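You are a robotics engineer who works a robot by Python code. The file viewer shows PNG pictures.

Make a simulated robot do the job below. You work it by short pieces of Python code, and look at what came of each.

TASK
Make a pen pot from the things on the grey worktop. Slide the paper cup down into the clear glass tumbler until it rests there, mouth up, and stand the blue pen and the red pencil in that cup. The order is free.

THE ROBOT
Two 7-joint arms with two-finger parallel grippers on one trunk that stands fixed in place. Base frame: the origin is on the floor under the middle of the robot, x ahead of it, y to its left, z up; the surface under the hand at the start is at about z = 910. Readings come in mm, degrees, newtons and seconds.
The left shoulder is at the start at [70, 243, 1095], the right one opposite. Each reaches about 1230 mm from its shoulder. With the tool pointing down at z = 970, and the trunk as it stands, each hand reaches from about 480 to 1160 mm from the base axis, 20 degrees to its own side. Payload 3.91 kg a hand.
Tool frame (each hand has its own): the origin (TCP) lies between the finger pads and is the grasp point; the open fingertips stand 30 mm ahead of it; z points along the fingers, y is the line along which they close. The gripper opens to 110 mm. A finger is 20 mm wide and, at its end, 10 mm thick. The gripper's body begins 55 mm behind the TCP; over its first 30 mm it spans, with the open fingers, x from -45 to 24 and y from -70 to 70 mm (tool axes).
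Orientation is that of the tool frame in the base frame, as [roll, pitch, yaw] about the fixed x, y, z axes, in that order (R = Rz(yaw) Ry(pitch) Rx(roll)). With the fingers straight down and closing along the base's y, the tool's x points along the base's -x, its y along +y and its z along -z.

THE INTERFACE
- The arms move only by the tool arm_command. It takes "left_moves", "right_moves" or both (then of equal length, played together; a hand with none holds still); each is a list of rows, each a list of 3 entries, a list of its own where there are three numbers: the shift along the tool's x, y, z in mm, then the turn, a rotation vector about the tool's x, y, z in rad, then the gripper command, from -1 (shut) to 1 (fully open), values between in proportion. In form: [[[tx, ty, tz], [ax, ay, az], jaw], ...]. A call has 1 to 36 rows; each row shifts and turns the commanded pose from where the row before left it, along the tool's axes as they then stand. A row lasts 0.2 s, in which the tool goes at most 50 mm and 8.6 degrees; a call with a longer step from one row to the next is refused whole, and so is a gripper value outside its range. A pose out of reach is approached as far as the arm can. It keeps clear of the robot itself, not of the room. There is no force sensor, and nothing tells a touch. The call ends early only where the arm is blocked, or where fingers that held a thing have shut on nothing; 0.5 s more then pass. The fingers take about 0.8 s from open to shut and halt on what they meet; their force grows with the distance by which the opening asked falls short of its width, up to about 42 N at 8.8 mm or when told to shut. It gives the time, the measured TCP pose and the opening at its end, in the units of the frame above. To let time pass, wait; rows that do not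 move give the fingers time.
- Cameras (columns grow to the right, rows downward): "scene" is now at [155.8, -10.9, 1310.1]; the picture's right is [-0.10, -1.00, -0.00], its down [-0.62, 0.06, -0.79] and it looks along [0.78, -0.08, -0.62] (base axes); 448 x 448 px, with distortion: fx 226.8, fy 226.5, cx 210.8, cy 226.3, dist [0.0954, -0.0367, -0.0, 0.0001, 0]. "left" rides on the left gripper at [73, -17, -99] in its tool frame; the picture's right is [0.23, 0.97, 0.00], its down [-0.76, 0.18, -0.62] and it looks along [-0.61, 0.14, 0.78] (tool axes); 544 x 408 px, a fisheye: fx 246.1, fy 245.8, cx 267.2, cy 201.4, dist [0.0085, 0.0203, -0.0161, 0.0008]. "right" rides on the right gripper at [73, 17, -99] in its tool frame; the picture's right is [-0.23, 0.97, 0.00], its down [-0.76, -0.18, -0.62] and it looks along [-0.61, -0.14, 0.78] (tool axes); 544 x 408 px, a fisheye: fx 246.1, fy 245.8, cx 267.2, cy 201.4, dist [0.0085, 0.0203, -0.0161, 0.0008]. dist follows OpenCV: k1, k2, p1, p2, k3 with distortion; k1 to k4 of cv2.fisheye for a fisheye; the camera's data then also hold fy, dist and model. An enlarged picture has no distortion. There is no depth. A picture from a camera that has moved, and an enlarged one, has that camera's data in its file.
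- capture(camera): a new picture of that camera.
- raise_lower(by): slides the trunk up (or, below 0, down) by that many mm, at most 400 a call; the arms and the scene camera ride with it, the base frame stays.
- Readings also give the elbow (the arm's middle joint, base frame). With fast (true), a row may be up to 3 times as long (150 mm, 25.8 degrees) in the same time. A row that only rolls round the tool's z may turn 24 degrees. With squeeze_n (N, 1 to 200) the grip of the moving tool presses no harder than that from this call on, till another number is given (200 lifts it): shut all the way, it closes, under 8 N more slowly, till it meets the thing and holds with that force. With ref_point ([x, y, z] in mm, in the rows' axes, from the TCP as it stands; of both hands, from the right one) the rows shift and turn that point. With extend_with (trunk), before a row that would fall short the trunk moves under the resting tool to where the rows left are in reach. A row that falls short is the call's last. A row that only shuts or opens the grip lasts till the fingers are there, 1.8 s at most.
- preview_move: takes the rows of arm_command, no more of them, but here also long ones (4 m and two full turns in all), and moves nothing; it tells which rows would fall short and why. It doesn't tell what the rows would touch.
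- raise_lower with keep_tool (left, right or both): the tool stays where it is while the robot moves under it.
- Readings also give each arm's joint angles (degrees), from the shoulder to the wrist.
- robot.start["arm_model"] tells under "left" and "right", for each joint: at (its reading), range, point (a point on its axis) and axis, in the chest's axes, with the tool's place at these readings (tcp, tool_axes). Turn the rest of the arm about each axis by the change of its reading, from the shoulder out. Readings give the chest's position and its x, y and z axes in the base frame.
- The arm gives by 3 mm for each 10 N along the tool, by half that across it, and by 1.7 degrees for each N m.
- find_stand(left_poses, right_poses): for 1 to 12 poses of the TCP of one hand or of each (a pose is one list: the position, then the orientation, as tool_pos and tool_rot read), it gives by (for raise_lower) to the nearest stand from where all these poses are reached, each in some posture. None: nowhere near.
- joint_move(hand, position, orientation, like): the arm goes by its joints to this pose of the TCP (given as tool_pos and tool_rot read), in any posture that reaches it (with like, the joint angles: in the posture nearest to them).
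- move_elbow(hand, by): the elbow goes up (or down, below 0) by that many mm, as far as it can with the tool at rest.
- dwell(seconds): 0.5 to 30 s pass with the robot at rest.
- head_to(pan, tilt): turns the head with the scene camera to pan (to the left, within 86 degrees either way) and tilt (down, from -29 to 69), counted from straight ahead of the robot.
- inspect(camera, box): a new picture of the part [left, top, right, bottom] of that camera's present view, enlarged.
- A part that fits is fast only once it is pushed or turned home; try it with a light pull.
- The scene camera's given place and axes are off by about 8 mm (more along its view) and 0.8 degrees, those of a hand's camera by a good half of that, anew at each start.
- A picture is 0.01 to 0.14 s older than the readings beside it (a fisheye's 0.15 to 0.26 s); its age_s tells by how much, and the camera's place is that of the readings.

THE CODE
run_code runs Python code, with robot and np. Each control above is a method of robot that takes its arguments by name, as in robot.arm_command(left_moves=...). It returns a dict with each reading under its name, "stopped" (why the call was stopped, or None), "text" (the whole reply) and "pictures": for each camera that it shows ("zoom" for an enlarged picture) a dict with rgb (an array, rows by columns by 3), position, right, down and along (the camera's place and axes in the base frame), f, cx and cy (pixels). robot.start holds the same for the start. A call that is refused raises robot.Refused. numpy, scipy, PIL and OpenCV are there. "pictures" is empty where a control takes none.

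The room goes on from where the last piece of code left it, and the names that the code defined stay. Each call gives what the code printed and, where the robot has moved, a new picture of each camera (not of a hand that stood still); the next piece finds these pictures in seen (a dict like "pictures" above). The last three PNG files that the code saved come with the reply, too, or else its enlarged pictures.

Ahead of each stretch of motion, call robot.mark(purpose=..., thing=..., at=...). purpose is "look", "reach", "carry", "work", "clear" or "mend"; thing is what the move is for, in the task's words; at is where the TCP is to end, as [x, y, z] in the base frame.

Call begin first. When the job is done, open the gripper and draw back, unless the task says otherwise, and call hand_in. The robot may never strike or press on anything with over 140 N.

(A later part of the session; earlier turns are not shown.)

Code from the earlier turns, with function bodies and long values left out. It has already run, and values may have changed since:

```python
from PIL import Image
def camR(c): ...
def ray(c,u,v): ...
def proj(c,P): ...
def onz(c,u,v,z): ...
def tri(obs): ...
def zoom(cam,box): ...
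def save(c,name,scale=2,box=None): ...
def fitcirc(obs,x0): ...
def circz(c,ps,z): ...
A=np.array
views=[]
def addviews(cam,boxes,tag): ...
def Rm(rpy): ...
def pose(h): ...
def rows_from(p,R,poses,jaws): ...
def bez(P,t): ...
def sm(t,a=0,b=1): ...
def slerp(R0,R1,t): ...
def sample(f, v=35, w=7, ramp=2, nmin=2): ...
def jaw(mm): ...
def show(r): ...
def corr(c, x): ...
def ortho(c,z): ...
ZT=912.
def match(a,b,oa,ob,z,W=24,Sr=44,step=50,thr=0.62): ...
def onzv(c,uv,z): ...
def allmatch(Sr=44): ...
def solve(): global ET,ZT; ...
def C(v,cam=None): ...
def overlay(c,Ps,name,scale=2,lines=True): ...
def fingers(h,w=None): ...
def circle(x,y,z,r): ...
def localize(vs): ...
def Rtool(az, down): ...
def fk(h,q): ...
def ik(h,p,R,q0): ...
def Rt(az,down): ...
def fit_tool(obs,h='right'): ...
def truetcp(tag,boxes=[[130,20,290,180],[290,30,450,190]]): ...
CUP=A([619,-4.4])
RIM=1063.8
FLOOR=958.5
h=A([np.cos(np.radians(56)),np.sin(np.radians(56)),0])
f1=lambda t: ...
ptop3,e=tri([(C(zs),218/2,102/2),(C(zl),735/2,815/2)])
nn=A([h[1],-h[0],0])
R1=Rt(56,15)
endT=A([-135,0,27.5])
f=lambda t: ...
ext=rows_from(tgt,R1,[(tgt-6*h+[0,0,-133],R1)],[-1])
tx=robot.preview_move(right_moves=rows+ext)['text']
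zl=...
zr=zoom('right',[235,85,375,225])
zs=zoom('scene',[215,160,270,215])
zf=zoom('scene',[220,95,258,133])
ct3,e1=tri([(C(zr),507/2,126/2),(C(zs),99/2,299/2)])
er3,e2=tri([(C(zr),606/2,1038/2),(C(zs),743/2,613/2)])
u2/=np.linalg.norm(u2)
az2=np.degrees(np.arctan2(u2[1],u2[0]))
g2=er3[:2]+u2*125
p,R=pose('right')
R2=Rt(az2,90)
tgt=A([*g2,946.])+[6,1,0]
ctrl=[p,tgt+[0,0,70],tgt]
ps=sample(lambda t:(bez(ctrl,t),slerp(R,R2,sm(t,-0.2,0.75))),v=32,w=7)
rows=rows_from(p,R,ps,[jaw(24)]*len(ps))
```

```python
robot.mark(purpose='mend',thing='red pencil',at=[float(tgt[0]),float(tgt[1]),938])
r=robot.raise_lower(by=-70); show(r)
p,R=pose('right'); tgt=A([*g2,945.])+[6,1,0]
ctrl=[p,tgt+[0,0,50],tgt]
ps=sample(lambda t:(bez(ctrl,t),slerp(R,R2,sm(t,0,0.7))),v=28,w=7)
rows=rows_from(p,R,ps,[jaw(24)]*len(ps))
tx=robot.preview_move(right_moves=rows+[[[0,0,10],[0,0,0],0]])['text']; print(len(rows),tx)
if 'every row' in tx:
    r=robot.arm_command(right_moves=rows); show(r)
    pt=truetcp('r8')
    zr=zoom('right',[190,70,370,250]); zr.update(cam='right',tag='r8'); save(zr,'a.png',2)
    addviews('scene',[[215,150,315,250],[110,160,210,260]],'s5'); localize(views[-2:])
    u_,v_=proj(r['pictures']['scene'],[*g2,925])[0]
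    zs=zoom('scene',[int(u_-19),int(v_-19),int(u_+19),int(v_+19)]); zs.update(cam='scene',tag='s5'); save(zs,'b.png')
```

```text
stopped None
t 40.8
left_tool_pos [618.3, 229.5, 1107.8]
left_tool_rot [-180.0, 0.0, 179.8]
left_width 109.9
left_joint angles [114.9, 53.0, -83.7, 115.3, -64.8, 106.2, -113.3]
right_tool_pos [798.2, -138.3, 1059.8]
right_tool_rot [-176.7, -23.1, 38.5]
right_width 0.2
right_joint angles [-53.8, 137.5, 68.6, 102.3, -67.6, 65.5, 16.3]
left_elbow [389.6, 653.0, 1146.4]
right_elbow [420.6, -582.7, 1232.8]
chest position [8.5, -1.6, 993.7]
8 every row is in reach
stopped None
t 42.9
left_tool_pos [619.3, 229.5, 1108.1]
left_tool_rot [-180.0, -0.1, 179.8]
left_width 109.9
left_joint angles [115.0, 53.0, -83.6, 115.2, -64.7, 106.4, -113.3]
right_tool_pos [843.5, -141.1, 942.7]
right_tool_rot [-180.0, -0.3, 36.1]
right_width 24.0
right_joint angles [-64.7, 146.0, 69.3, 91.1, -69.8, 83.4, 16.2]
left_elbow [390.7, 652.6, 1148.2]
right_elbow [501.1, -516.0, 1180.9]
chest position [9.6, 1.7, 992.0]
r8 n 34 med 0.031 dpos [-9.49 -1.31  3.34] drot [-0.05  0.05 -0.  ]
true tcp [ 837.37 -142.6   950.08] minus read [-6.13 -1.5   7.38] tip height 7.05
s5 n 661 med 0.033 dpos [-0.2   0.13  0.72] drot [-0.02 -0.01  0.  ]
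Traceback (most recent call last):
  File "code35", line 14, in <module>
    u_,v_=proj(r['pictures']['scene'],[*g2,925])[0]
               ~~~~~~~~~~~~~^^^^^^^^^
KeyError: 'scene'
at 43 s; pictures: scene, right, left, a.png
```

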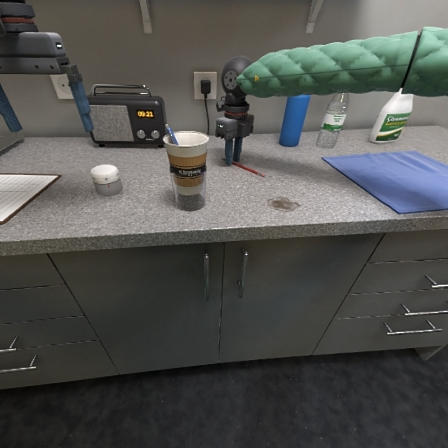

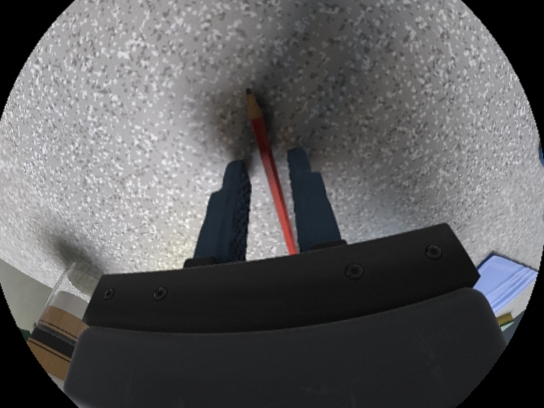

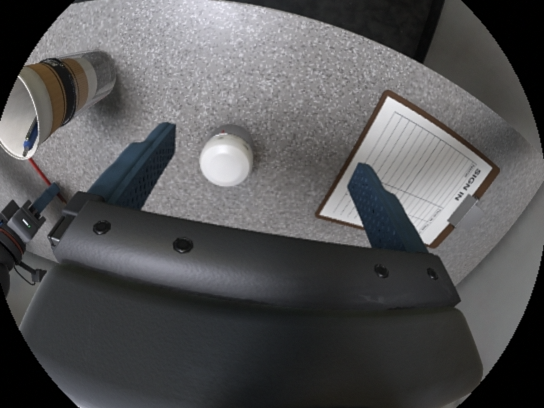

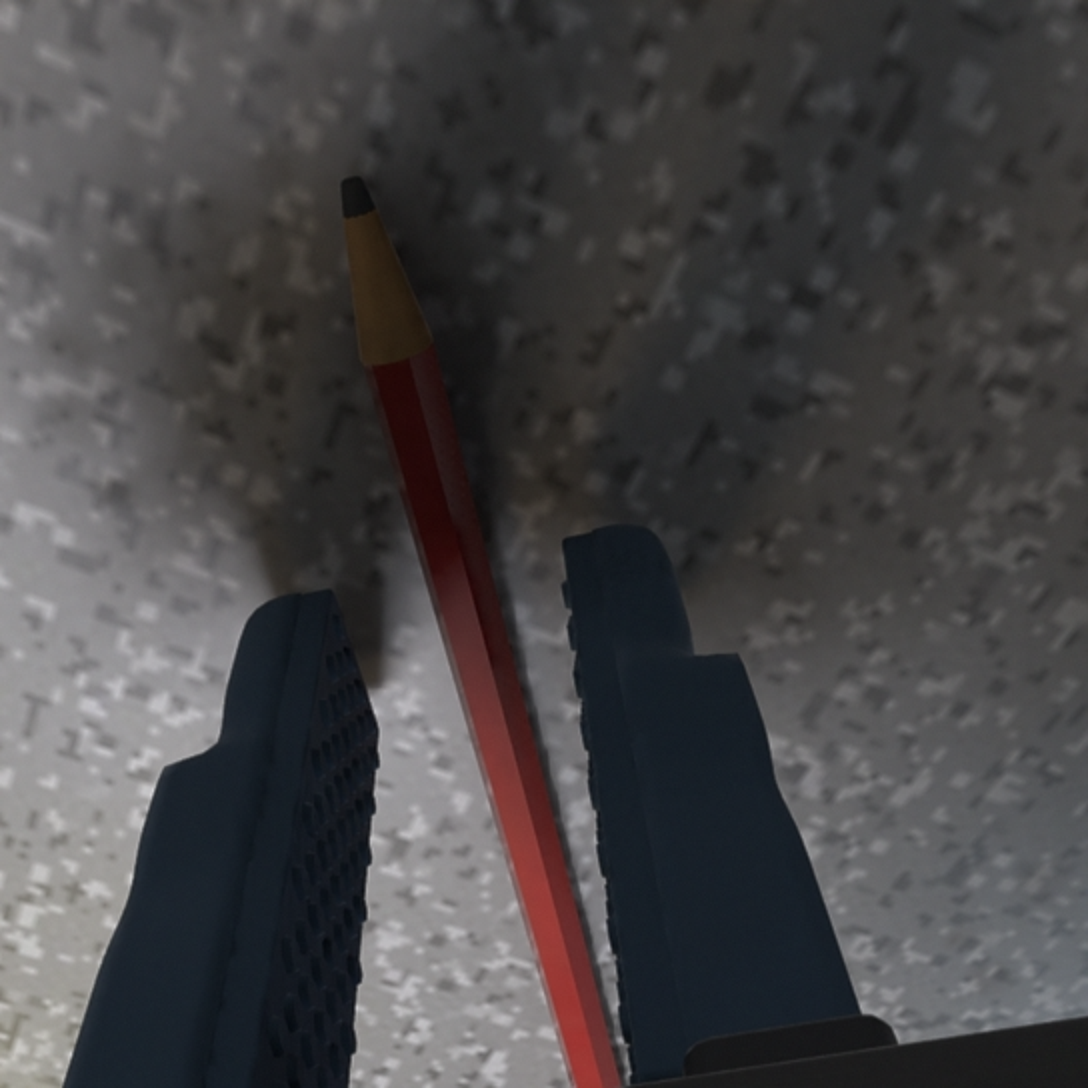

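```python
p,R=pose('right'); d=A([0.3,-0.5,-9.5])
ps=[(p+d*t,slerp(R,R2,t)) for t in (0.45,0.8,1)]
rows=rows_from(p,R,ps,[jaw(18)]*3)
tx=robot.preview_move(right_moves=rows)['text']; print(tx)
if 'every row' in tx:
    r=robot.arm_command(right_moves=rows); show(r)
    pt=truetcp('r9')
    zr=zoom('right',[210,90,330,210]); zr.update(cam='right',tag='r9'); save(zr,'a.png',1.6)
    zs=zoom('scene',[216,143,254,181]); zs.update(cam='scene',tag='s5'); save(zs,'b.png')
```

```text
every row is in reach
stopped None
t 43.8
left_tool_pos [618.4, 230.9, 1108.7]
left_tool_rot [-179.9, -0.1, 179.8]
left_width 109.9
left_joint angles [114.9, 53.0, -83.7, 115.1, -64.8, 106.4, -113.4]
right_tool_pos [843.1, -143.3, 941.5]
right_tool_rot [180.0, -0.1, 36.4]
right_width 17.7
right_joint angles [-64.9, 146.1, 68.9, 90.9, -69.7, 83.2, 15.6]
left_elbow [390.7, 652.6, 1148.2]
right_elbow [499.8, -515.1, 1179.7]
chest position [8.2, 1.1, 993.1]
r9 n 34 med 0.032 dpos [-9.73 -1.19  1.23] drot [-0.01 -0.   -0.02]
true tcp [ 837.33 -142.96  944.32] minus read [-5.77  0.34  2.82] tip height 1.29
at 44 s; pictures: scene, right, a.png, b.png
```

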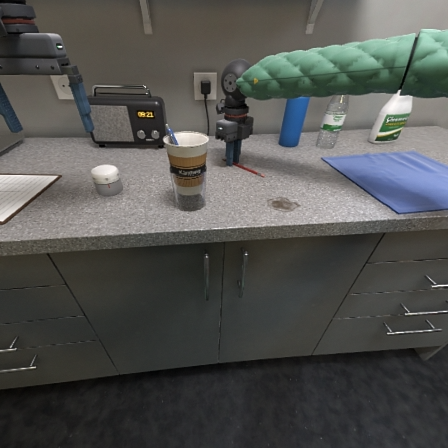

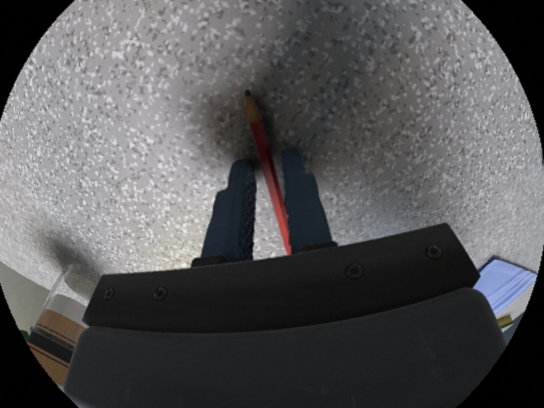

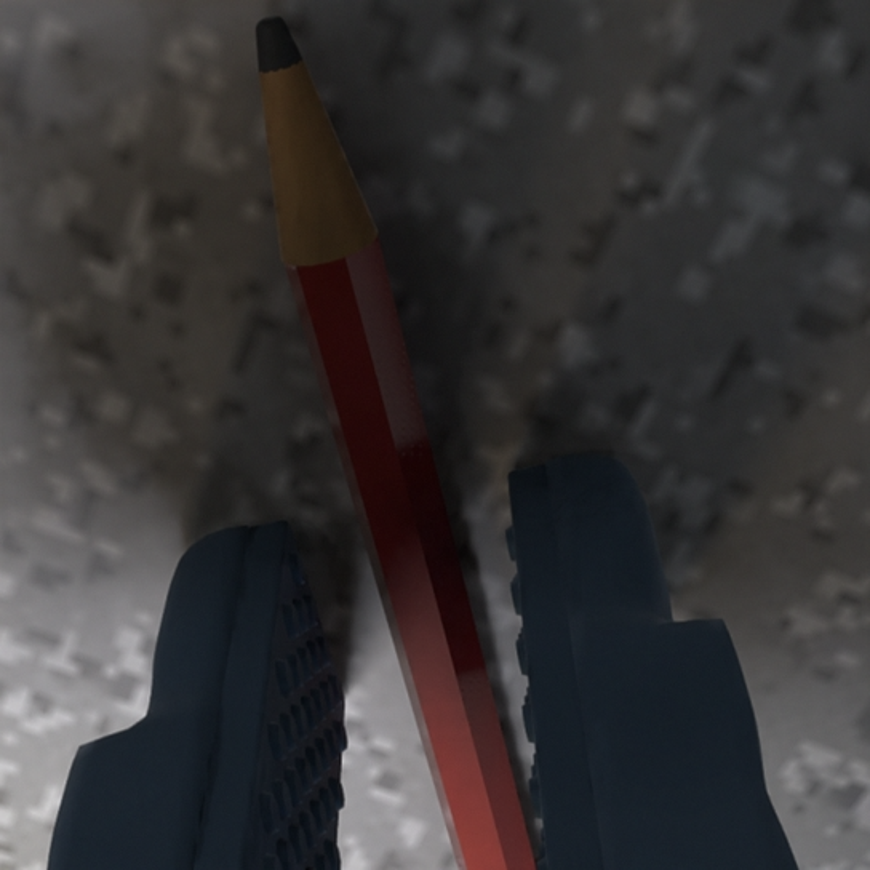

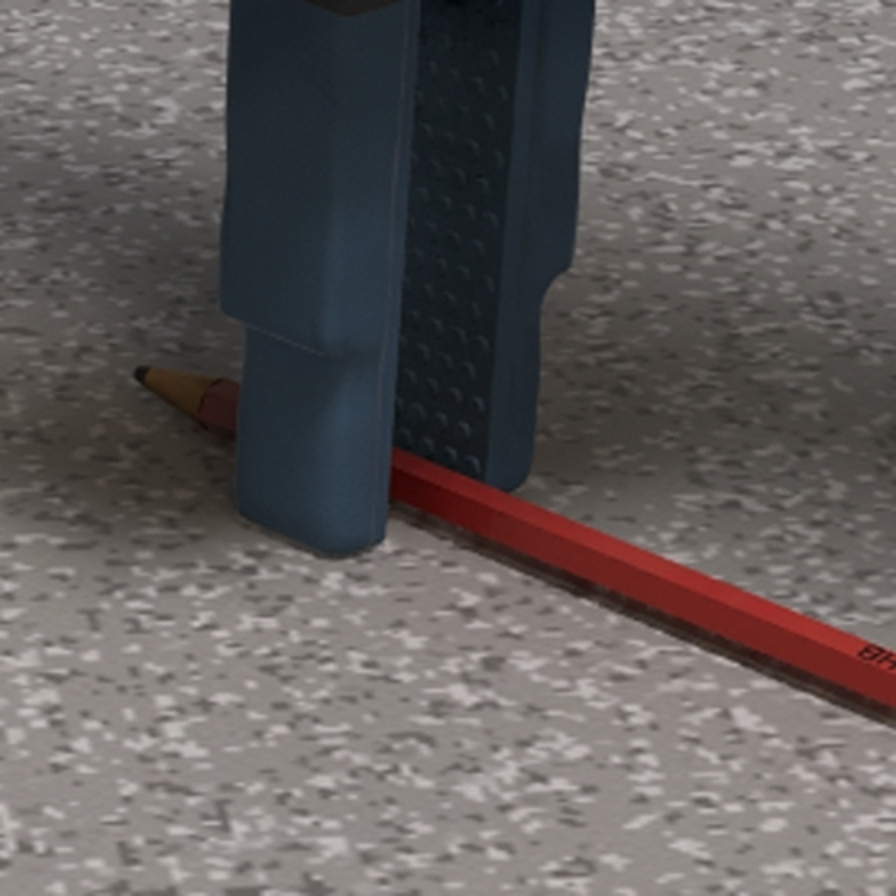

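```python
addviews('scene',[[205,130,275,200],[240,150,320,220]],'s6'); localize(views[-2:]); zs['tag']='s6'
a,b=C(zs),C(zr)
print(tri([(a,385/2,541/2),(b,346/1.6,717/1.6)]),ZT)
p,R=pose('right')
F=[x+(pt-p) for x in fingers('right')]
zr2=zoom('right',[235,140,305,210]); zr2.update(cam='right',tag='r9')
b2=C(zr2); b2['rgb']=(255*(b2['rgb']/255.)**0.55).astype(np.uint8)
a2=dict(a); a2['rgb']=(255*(a['rgb']/255.)**0.7).astype(np.uint8)
overlay(a2,F,'a.png',4); Image.open('a.png').crop((380,700,1180,1260)).save('a.png')
overlay(b2,F,'b.png'); save(b2,'c.png')
```

```text
s6 n 712 med 0.035 dpos [-0.01 -0.28  0.73] drot [ 0.02 -0.02  0.  ]
(array([ 822.48, -141.07,  913.78]), [np.float64(0.4), np.float64(0.4)]) 913.0296039467755
at 44 s; pictures: a.png, b.png, c.png
```

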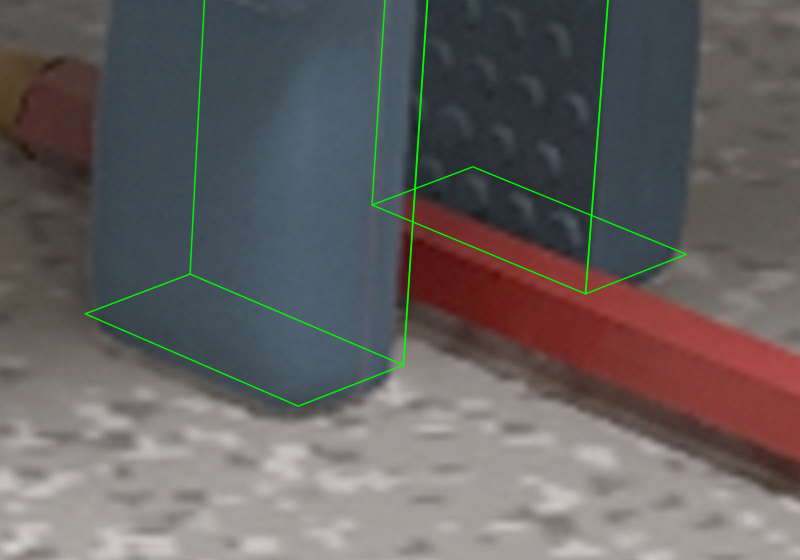

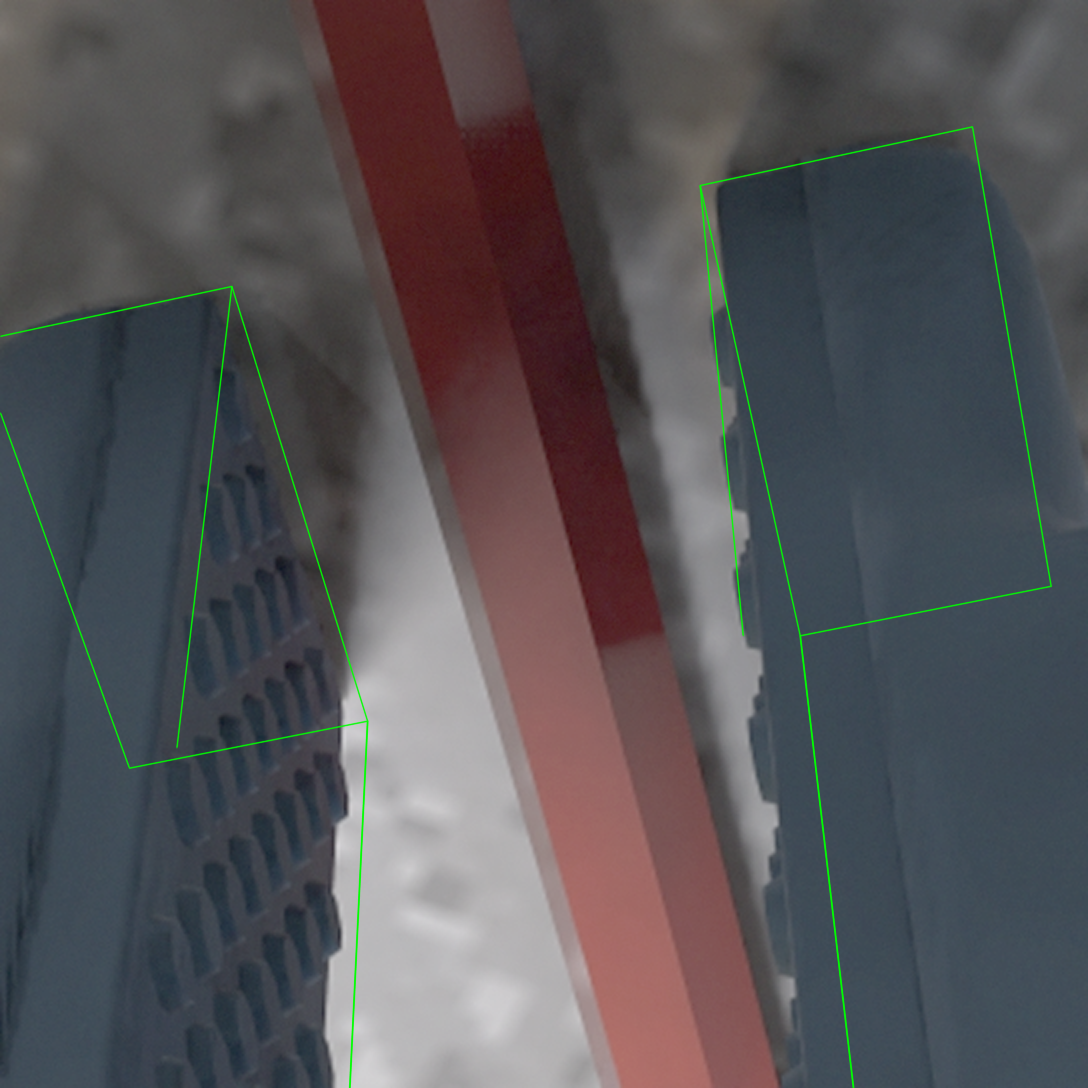

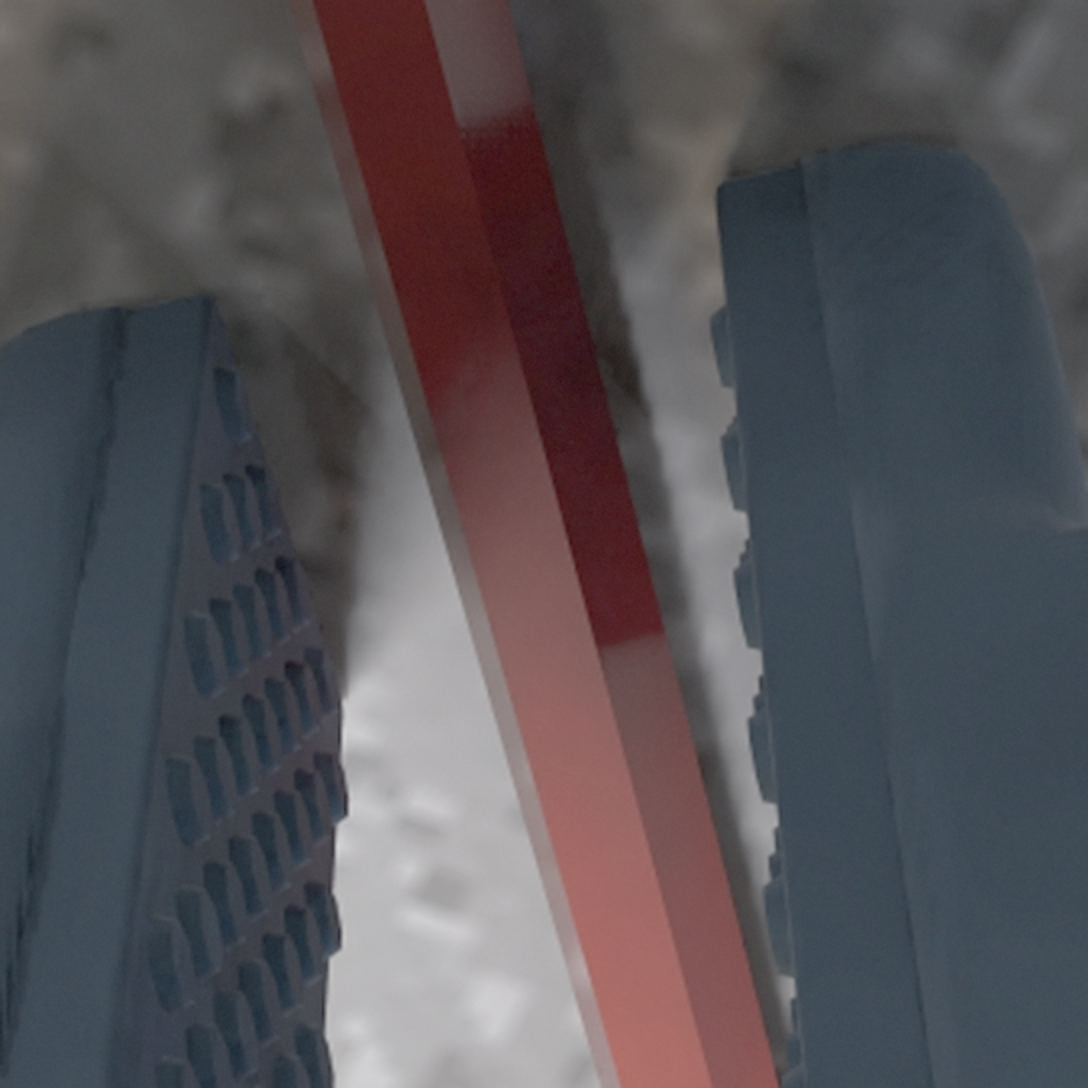

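```python
r=robot.arm_command(right_moves=[[[0,0,-2.8],[0,0,0],jaw(18)],[[0,0,0],[0,0,0],-1]],squeeze_n=8); show(r)
def gam(c,g=0.6):
    return (255*(c['rgb']/255.)**g).astype(np.uint8)
pt=truetcp('r10')
zr2=zoom('right',[225,85,315,200]); save(gam(zr2),'a.png',2); G0=zr2
zs=zoom('scene',[216,135,271,190]); save(gam(zs,.8),'b.png')
r=robot.capture(camera='right'); print(r.get('t'),r.get('right_width'))
```

```text
stopped None
t 45.1
left_tool_pos [618.9, 230.5, 1108.6]
left_tool_rot [-180.0, -0.1, 179.8]
left_width 109.9
left_joint angles [114.9, 53.0, -83.6, 115.1, -64.8, 106.4, -113.4]
right_tool_pos [843.4, -142.3, 940.0]
right_tool_rot [-179.9, 0.1, 36.7]
right_width 6.6
right_joint angles [-64.8, 146.2, 68.8, 90.8, -69.6, 83.3, 15.3]
left_elbow [390.7, 652.6, 1148.2]
right_elbow [500.3, -512.5, 1178.0]
chest position [8.7, 0.8, 992.9]
r10 n 34 med 0.023 dpos [-9.87 -2.25  0.85] drot [-0.1   0.04 -0.15]
true tcp [ 838.18 -143.43  944.34] minus read [-5.22 -1.13  4.34] tip height 1.31
None None
at 45 s; pictures: scene, right, a.png, b.png
```

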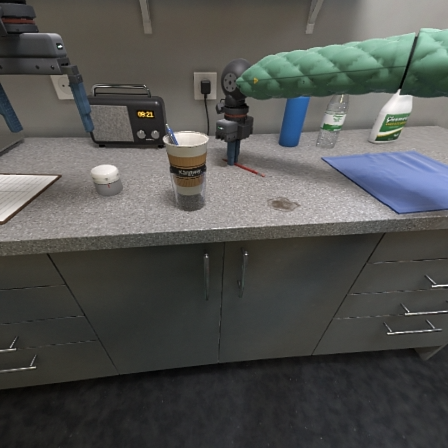

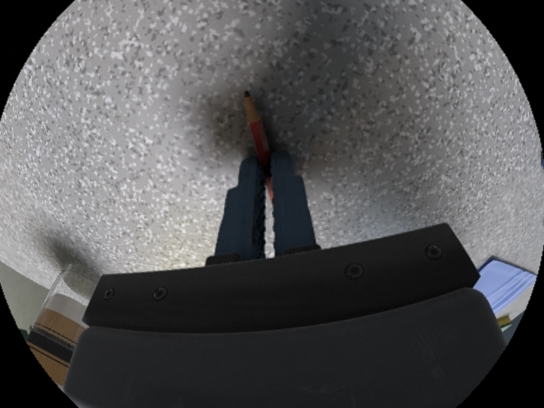

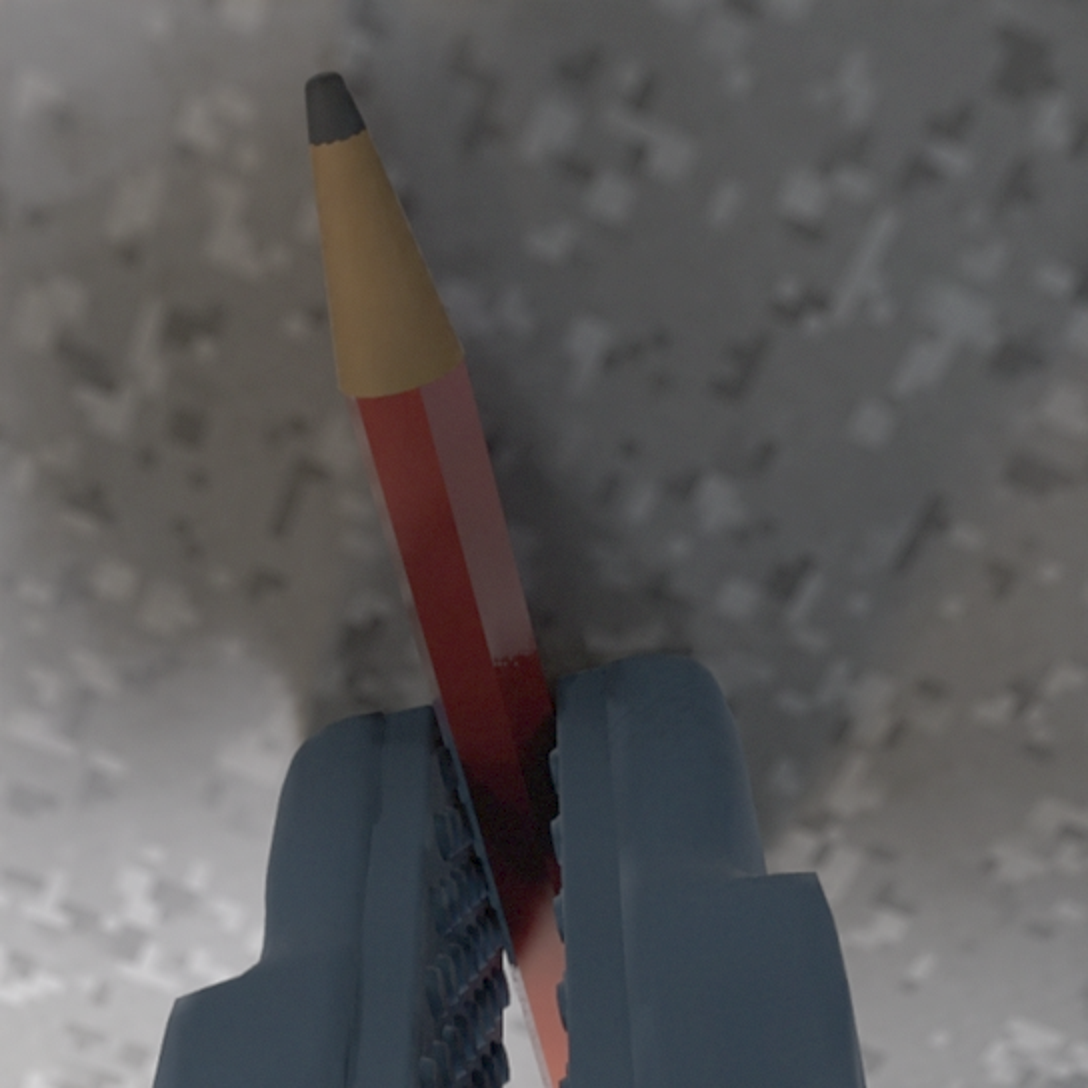

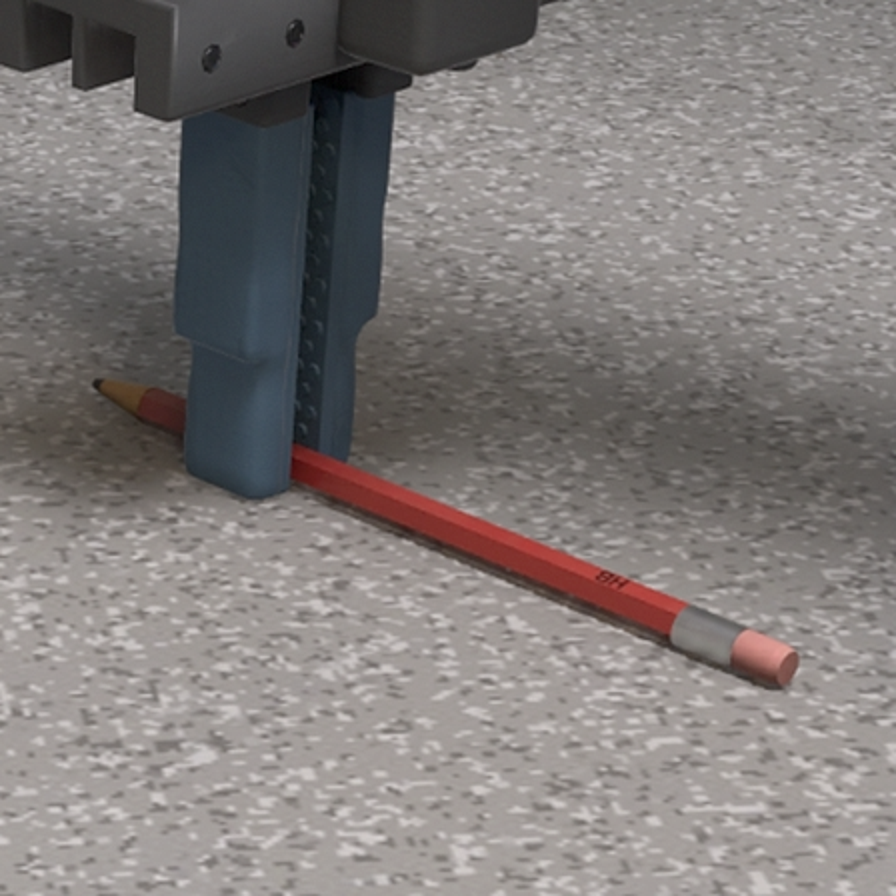

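```python
r=robot.arm_command(right_moves=[[[0,0,-z],[0,0,0],-1] for z in (2,4,4,2)],squeeze_n=8); show(r)
pt=truetcp('r11')
G1=zoom('right',[225,85,315,200]); save(gam(G1),'a.png',2)
zs=zoom('scene',[216,135,271,190]); save(gam(zs,.8),'b.png')
```

```text
stopped None
t 46.3
left_tool_pos [618.4, 229.7, 1107.3]
left_tool_rot [-180.0, -0.1, 179.8]
left_width 109.9
left_joint angles [114.9, 53.0, -83.6, 115.2, -64.8, 106.3, -113.3]
right_tool_pos [844.2, -142.8, 948.9]
right_tool_rot [-179.9, 0.1, 36.7]
right_width 6.6
right_joint angles [-64.8, 146.1, 69.7, 90.6, -69.7, 84.3, 15.3]
left_elbow [390.1, 650.7, 1147.7]
right_elbow [498.6, -515.6, 1180.6]
chest position [9.4, 0.2, 992.0]
r11 n 44 med 0.028 dpos [-11.1   -1.61   1.61] drot [ 0.03  0.01 -0.02]
true tcp [ 838.27 -144.22  952.72] minus read [-5.93 -1.42  3.82] tip height 9.69
at 46 s; pictures: scene, right, a.png, b.png
```

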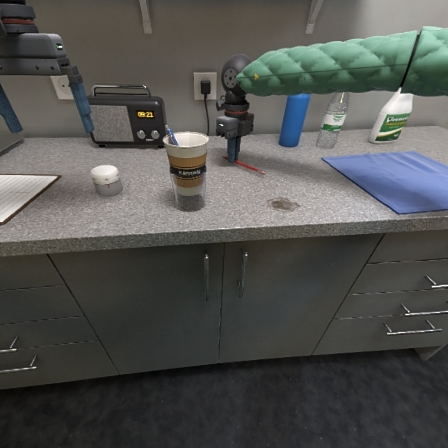

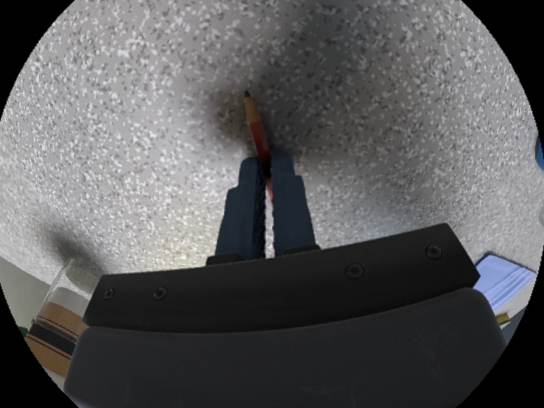

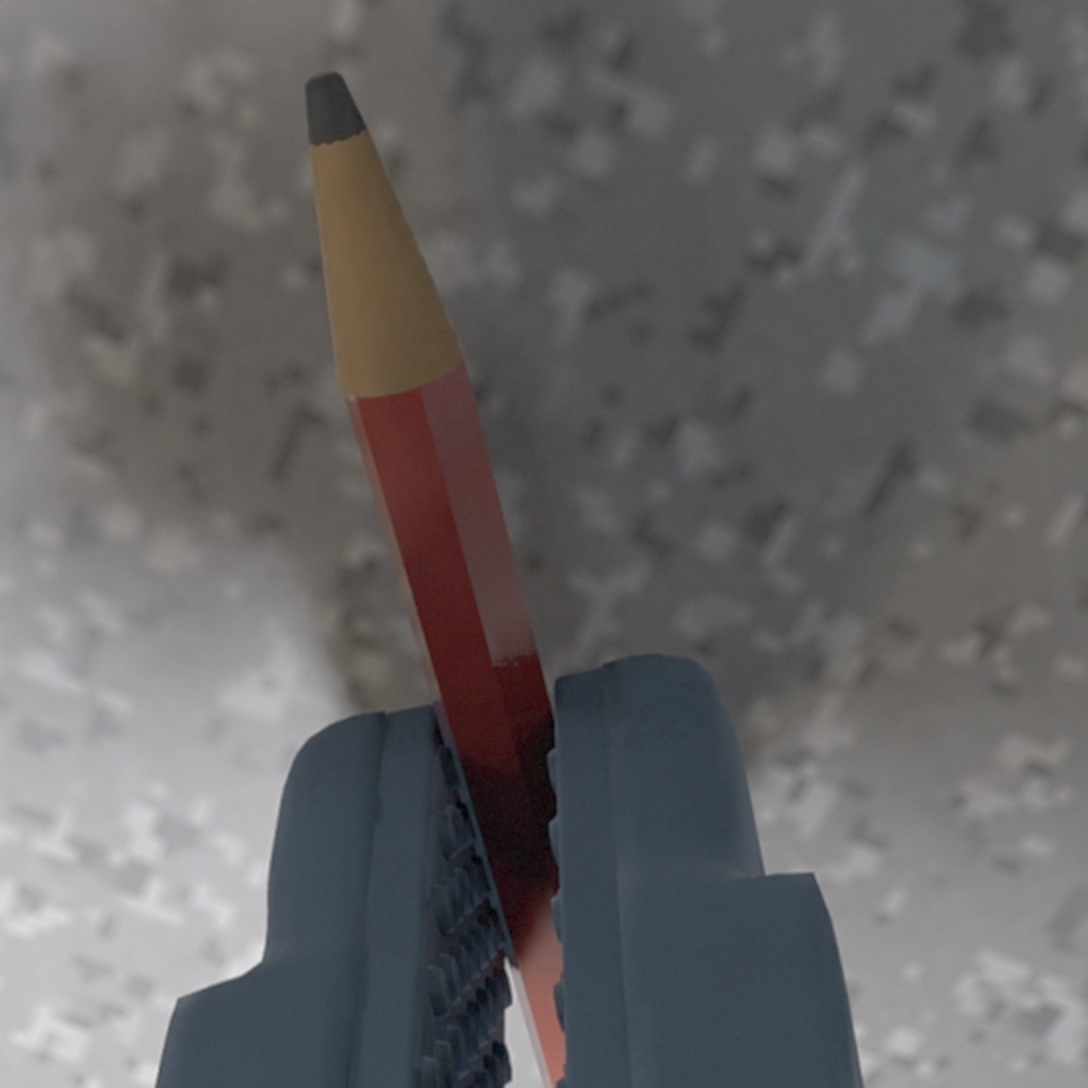

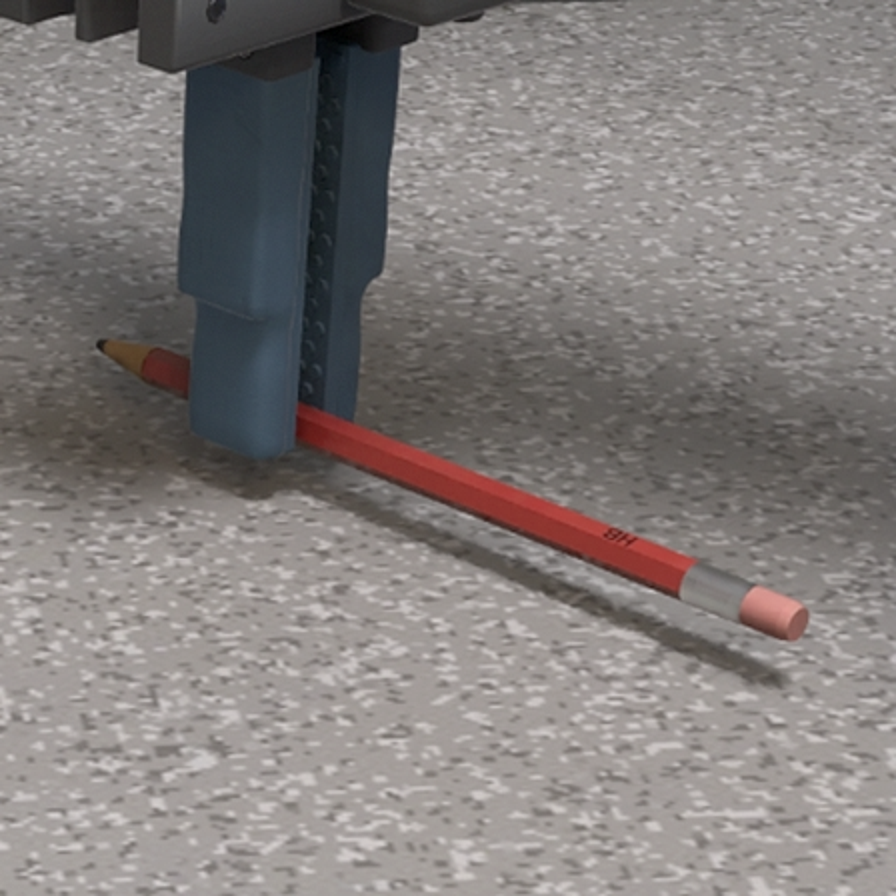

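```python
p,R=pose('right'); R1=Rt(56,15); endT=A([-126,0,27.5])
tgt=A([*CUP,1090])-8*h+14*nn-R1.apply(endT)+[4,1.5,-2]
ctrl=[p,p+[0,0,120],[770,-145,1230],tgt+[35,-30,25],tgt]
f=lambda t:(bez(ctrl,t),slerp(R,R1,sm(t,0.02,0.88)))
ps=sample(f,v=28,w=6,ramp=3)
for q,S in ps[::2]:
    tp=q+S.apply(endT); print(q.round(),tp.round(),round(np.linalg.norm(tp[:2]-CUP)))
rows=rows_from(p,R,ps,[-1]*len(ps))
ext=rows_from(tgt,R1,[(tgt+(-6*h+[0,0,-133])*t,R1) for t in (.2,.4,.6,.8,1)],[-1]*5)
tx=robot.preview_move(right_moves=rows+ext)['text']; print(len(rows),tx)
if 'every row' in tx:
    robot.mark(purpose='carry',thing='red pencil',at=(tgt-6*h+[0,0,-130]).tolist())
    r=robot.arm_command(right_moves=rows,squeeze_n=8); show(r)
    addviews('left',[[60,20,200,160],[120,10,260,150]],'l8'); localize(views[-2:])
    addviews('scene',[[215,150,315,250],[110,160,210,260]],'s7'); localize(views[-2:])
    zs=zoom('scene',[115,15,275,175]); zl=zoom('left',[0,100,70,180])
    zs.update(cam='scene',tag='s7'); zl.update(cam='left',tag='l8')
    p,R=pose('right'); L=[p+R.apply([[48,0,27.5],endT]),circle(*CUP,RIM,45)]
    overlay(C(zs),L,'a.png'); overlay(C(zl),L,'b.png')
    G1=zoom('right',[225,85,315,200]); save(gam(G1),'c.png',2)
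```

```text
[ 844. -143.  956.] [ 743. -218.  928.] 247
[ 841. -143.  988.] [ 741. -218.  959.] 246
[ 831. -141. 1040.] [ 734. -216.  998.] 241
[ 813. -136. 1090.] [ 726. -208. 1027.] 230
[ 792. -128. 1130.] [ 718. -193. 1047.] 212
[ 770. -117. 1162.] [ 711. -171. 1061.] 190
[ 746. -102. 1188.] [ 703. -144. 1074.] 163
[ 718.  -83. 1209.] [ 692. -110. 1085.] 129
[ 682.  -55. 1224.] [ 674.  -65. 1095.] 82
[ 647.  -25. 1223.] [ 644.  -30. 1094.] 36
[ 634.  -12. 1217.] [ 630.  -17. 1088.] 17
21 every row is in reach
stopped None
t 50.9
left_tool_pos [619.9, 229.7, 1108.3]
left_tool_rot [-180.0, -0.1, 179.8]
left_width 109.9
left_joint angles [114.8, 52.9, -83.7, 115.0, -64.8, 106.4, -113.5]
right_tool_pos [631.7, -12.7, 1220.0]
right_tool_rot [179.9, -74.8, 56.0]
right_width 6.6
right_joint angles [-45.2, 130.0, 75.3, 126.6, -103.0, 22.8, 49.4]
left_elbow [389.8, 650.4, 1147.3]
right_elbow [342.3, -631.2, 1251.0]
chest position [8.0, 0.5, 991.8]
l8 n 179 med 0.033 dpos [ 1.22 -0.97  1.88] drot [ 0.01  0.04 -0.03]
s7 n 689 med 0.033 dpos [-0.13  0.    0.68] drot [-0.01 -0.01  0.01]
at 51 s; pictures: scene, right, a.png, b.png, c.png
```

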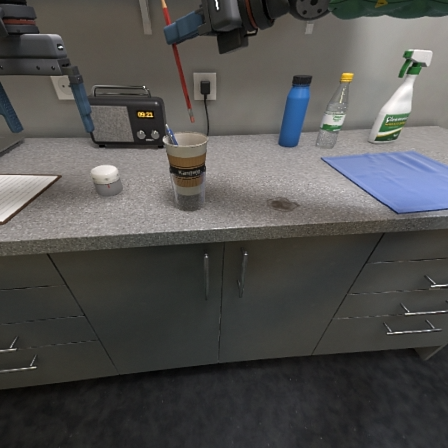

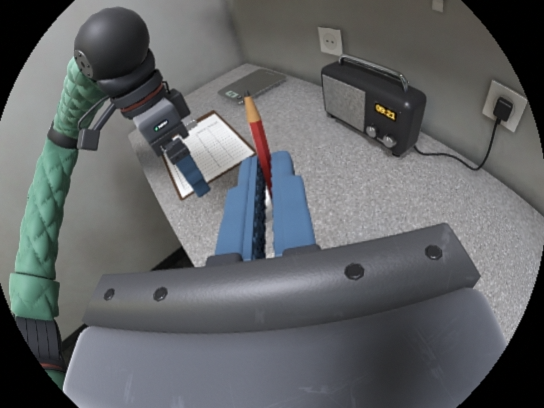

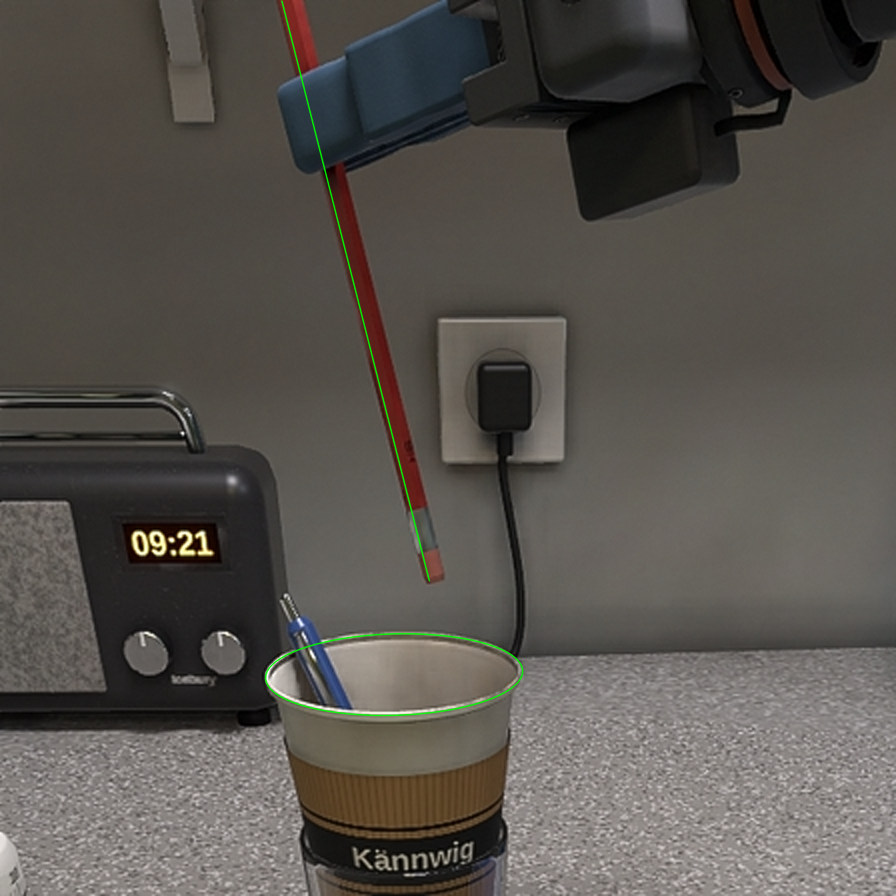

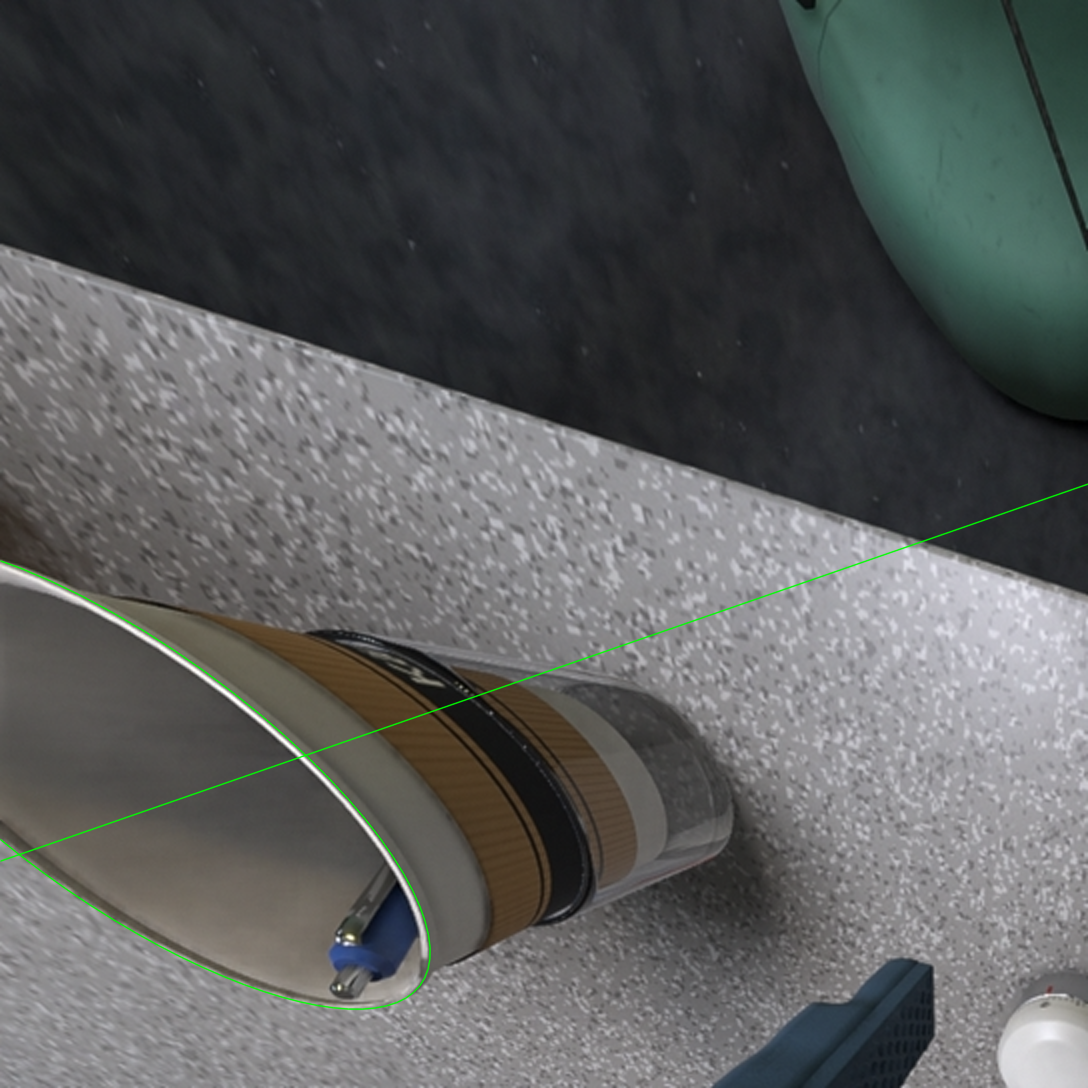

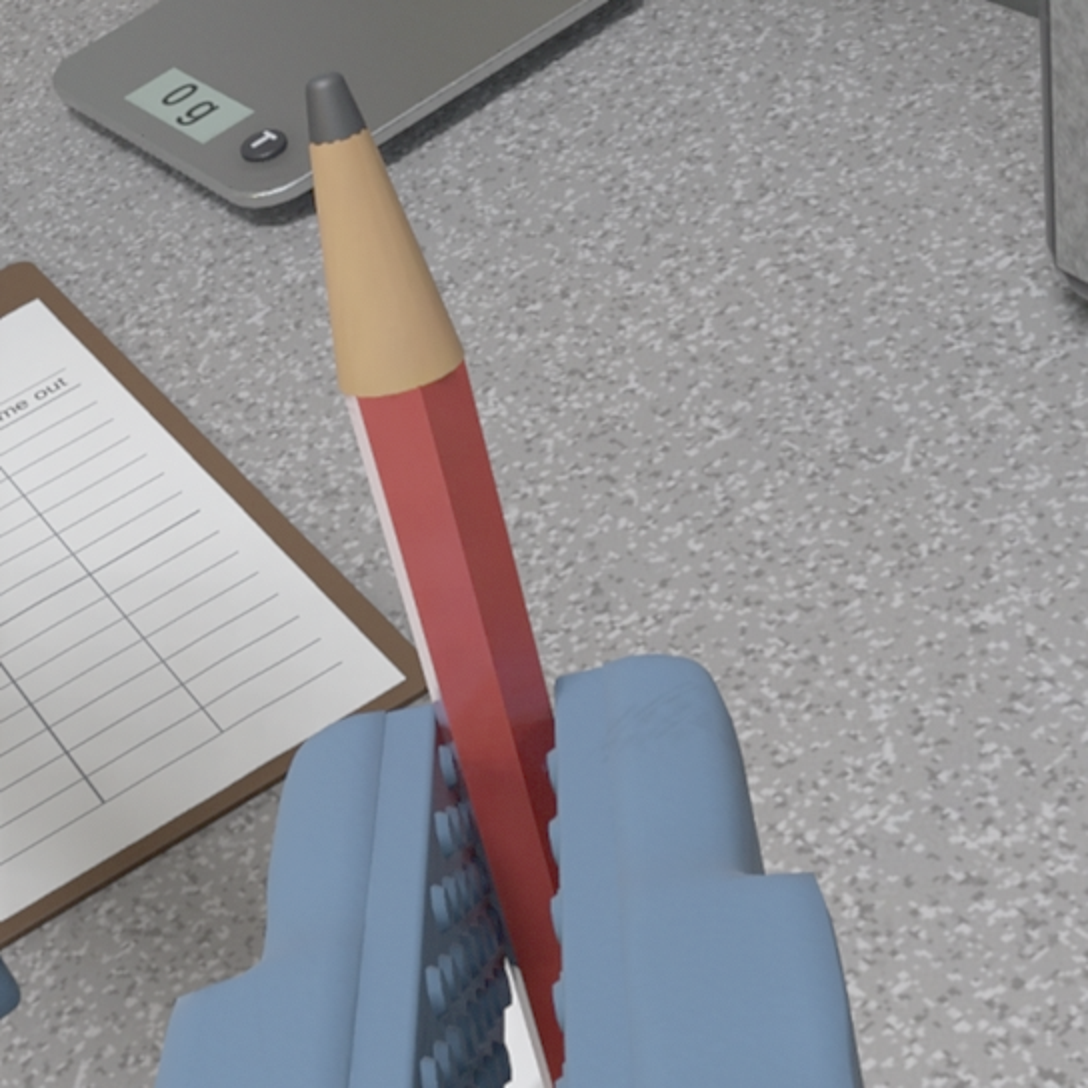

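```python
pt=truetcp('r12',[[290,110,440,250],[200,100,360,250]])
p,R=pose('right'); endT=A([-126,0,27.8]); en=pt+R.apply(endT)
o,d=ray(C(zs),435/2,580/2); en2=o+d*((en-o)@d); print(en,en2,'h,n',(en2[:2]-CUP)@h[:2],(en2[:2]-CUP)@nn[:2])
dd=A([*CUP,962.])-13*h+14*nn-en2; print(dd)
ps=sample(lambda t:(p+dd*t,R),v=26,ramp=2)
rows=rows_from(p,R,ps,[-1]*len(ps)); print(robot.preview_move(right_moves=rows)['text'])
for nm,q in [('body',[-24,0,-55]),('body side',[-24,-40,-55]),('box',[-45,0,-62]),('tip',[-10,0,31]),('finger',[-10,27,-20])]:
    w=pt+dd+R.apply(q); print(nm,round(np.linalg.norm(w[:2]-CUP)),round(w[2]-RIM))
```

```text
r12 n 495 med 0.045 dpos [-4.55 -0.04 -2.06] drot [-0.16 -0.05 -0.12]
true tcp [ 628.46  -15.49 1221.31] minus read [-3.24 -2.79  1.31] tip height 278.28
[ 625.03  -20.67 1092.43] [ 624.91  -20.33 1091.91] h,n -9.905799507855834 13.808439648823612
[  -1.57   -2.67 -129.91]
every row is in reach
body 68 19
body side 71 19
box 80 0
tip 25 10
finger 50 23
at 51 s; pictures: scene, 193_zoom.png, 194_zoom.png
```

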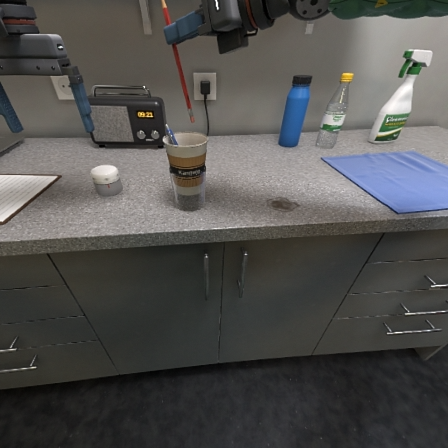

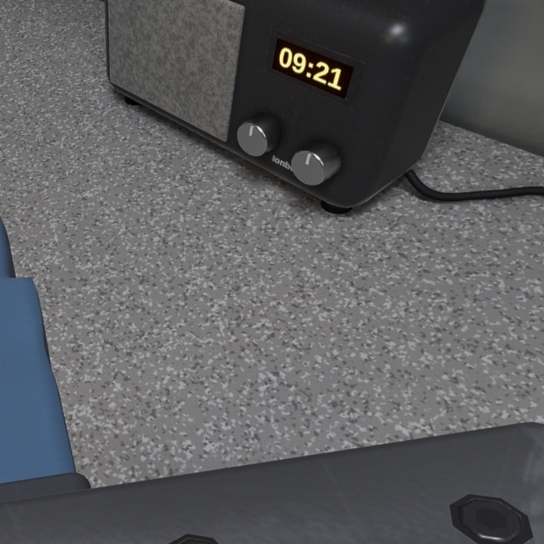

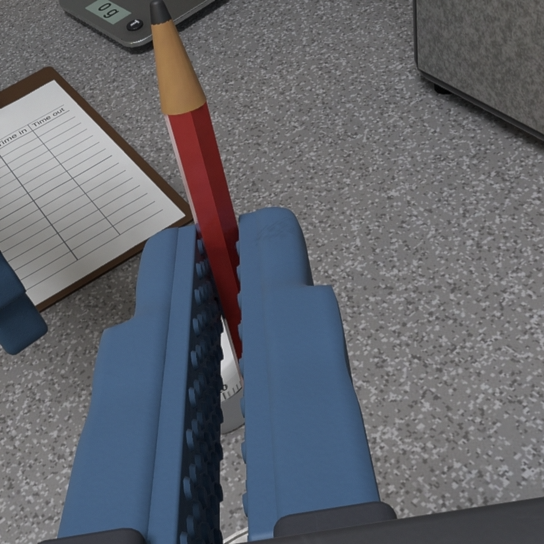

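```python
r=robot.arm_command(right_moves=rows,squeeze_n=8); show(r)
pt=truetcp('r13',[[330,90,470,230],[240,70,400,180]])
p,R=pose('right'); en=pt+R.apply(endT); print('end',en,'over floor',en[2]-FLOOR,'h,n',(en[:2]-CUP)@h[:2],(en[:2]-CUP)@nn[:2])
save(zoom('scene',[130,90,255,215]),'a.png'); save(zoom('right',[170,80,370,280]),'b.png',1.6); save(zoom('scene',[160,100,230,170]),'c.png')
```

```text
stopped None
t 52.7
left_tool_pos [619.8, 229.8, 1108.6]
left_tool_rot [-180.0, -0.1, 179.8]
left_width 109.9
left_joint angles [114.8, 53.0, -83.7, 115.1, -64.9, 106.3, -113.4]
right_tool_pos [630.8, -15.6, 1087.0]
right_tool_rot [179.8, -74.8, 56.1]
right_width 6.6
right_joint angles [-55.3, 128.3, 71.7, 133.8, -136.4, 22.4, 71.9]
left_elbow [391.6, 651.1, 1147.1]
right_elbow [374.2, -645.8, 1192.4]
chest position [6.7, 0.1, 993.0]
r13 n 478 med 0.033 dpos [-5.34  0.16  0.9 ] drot [ 0.16 -0.1  -0.13]
true tcp [ 625.98  -17.61 1091.61] minus read [-4.82 -2.01  4.61] tip height 148.58
end [622.6  -22.82 962.73] over floor 4.229195218038512 h,n -13.258764044490217 13.281778063674858
at 53 s; pictures: scene, right, a.png, b.png, c.png
```

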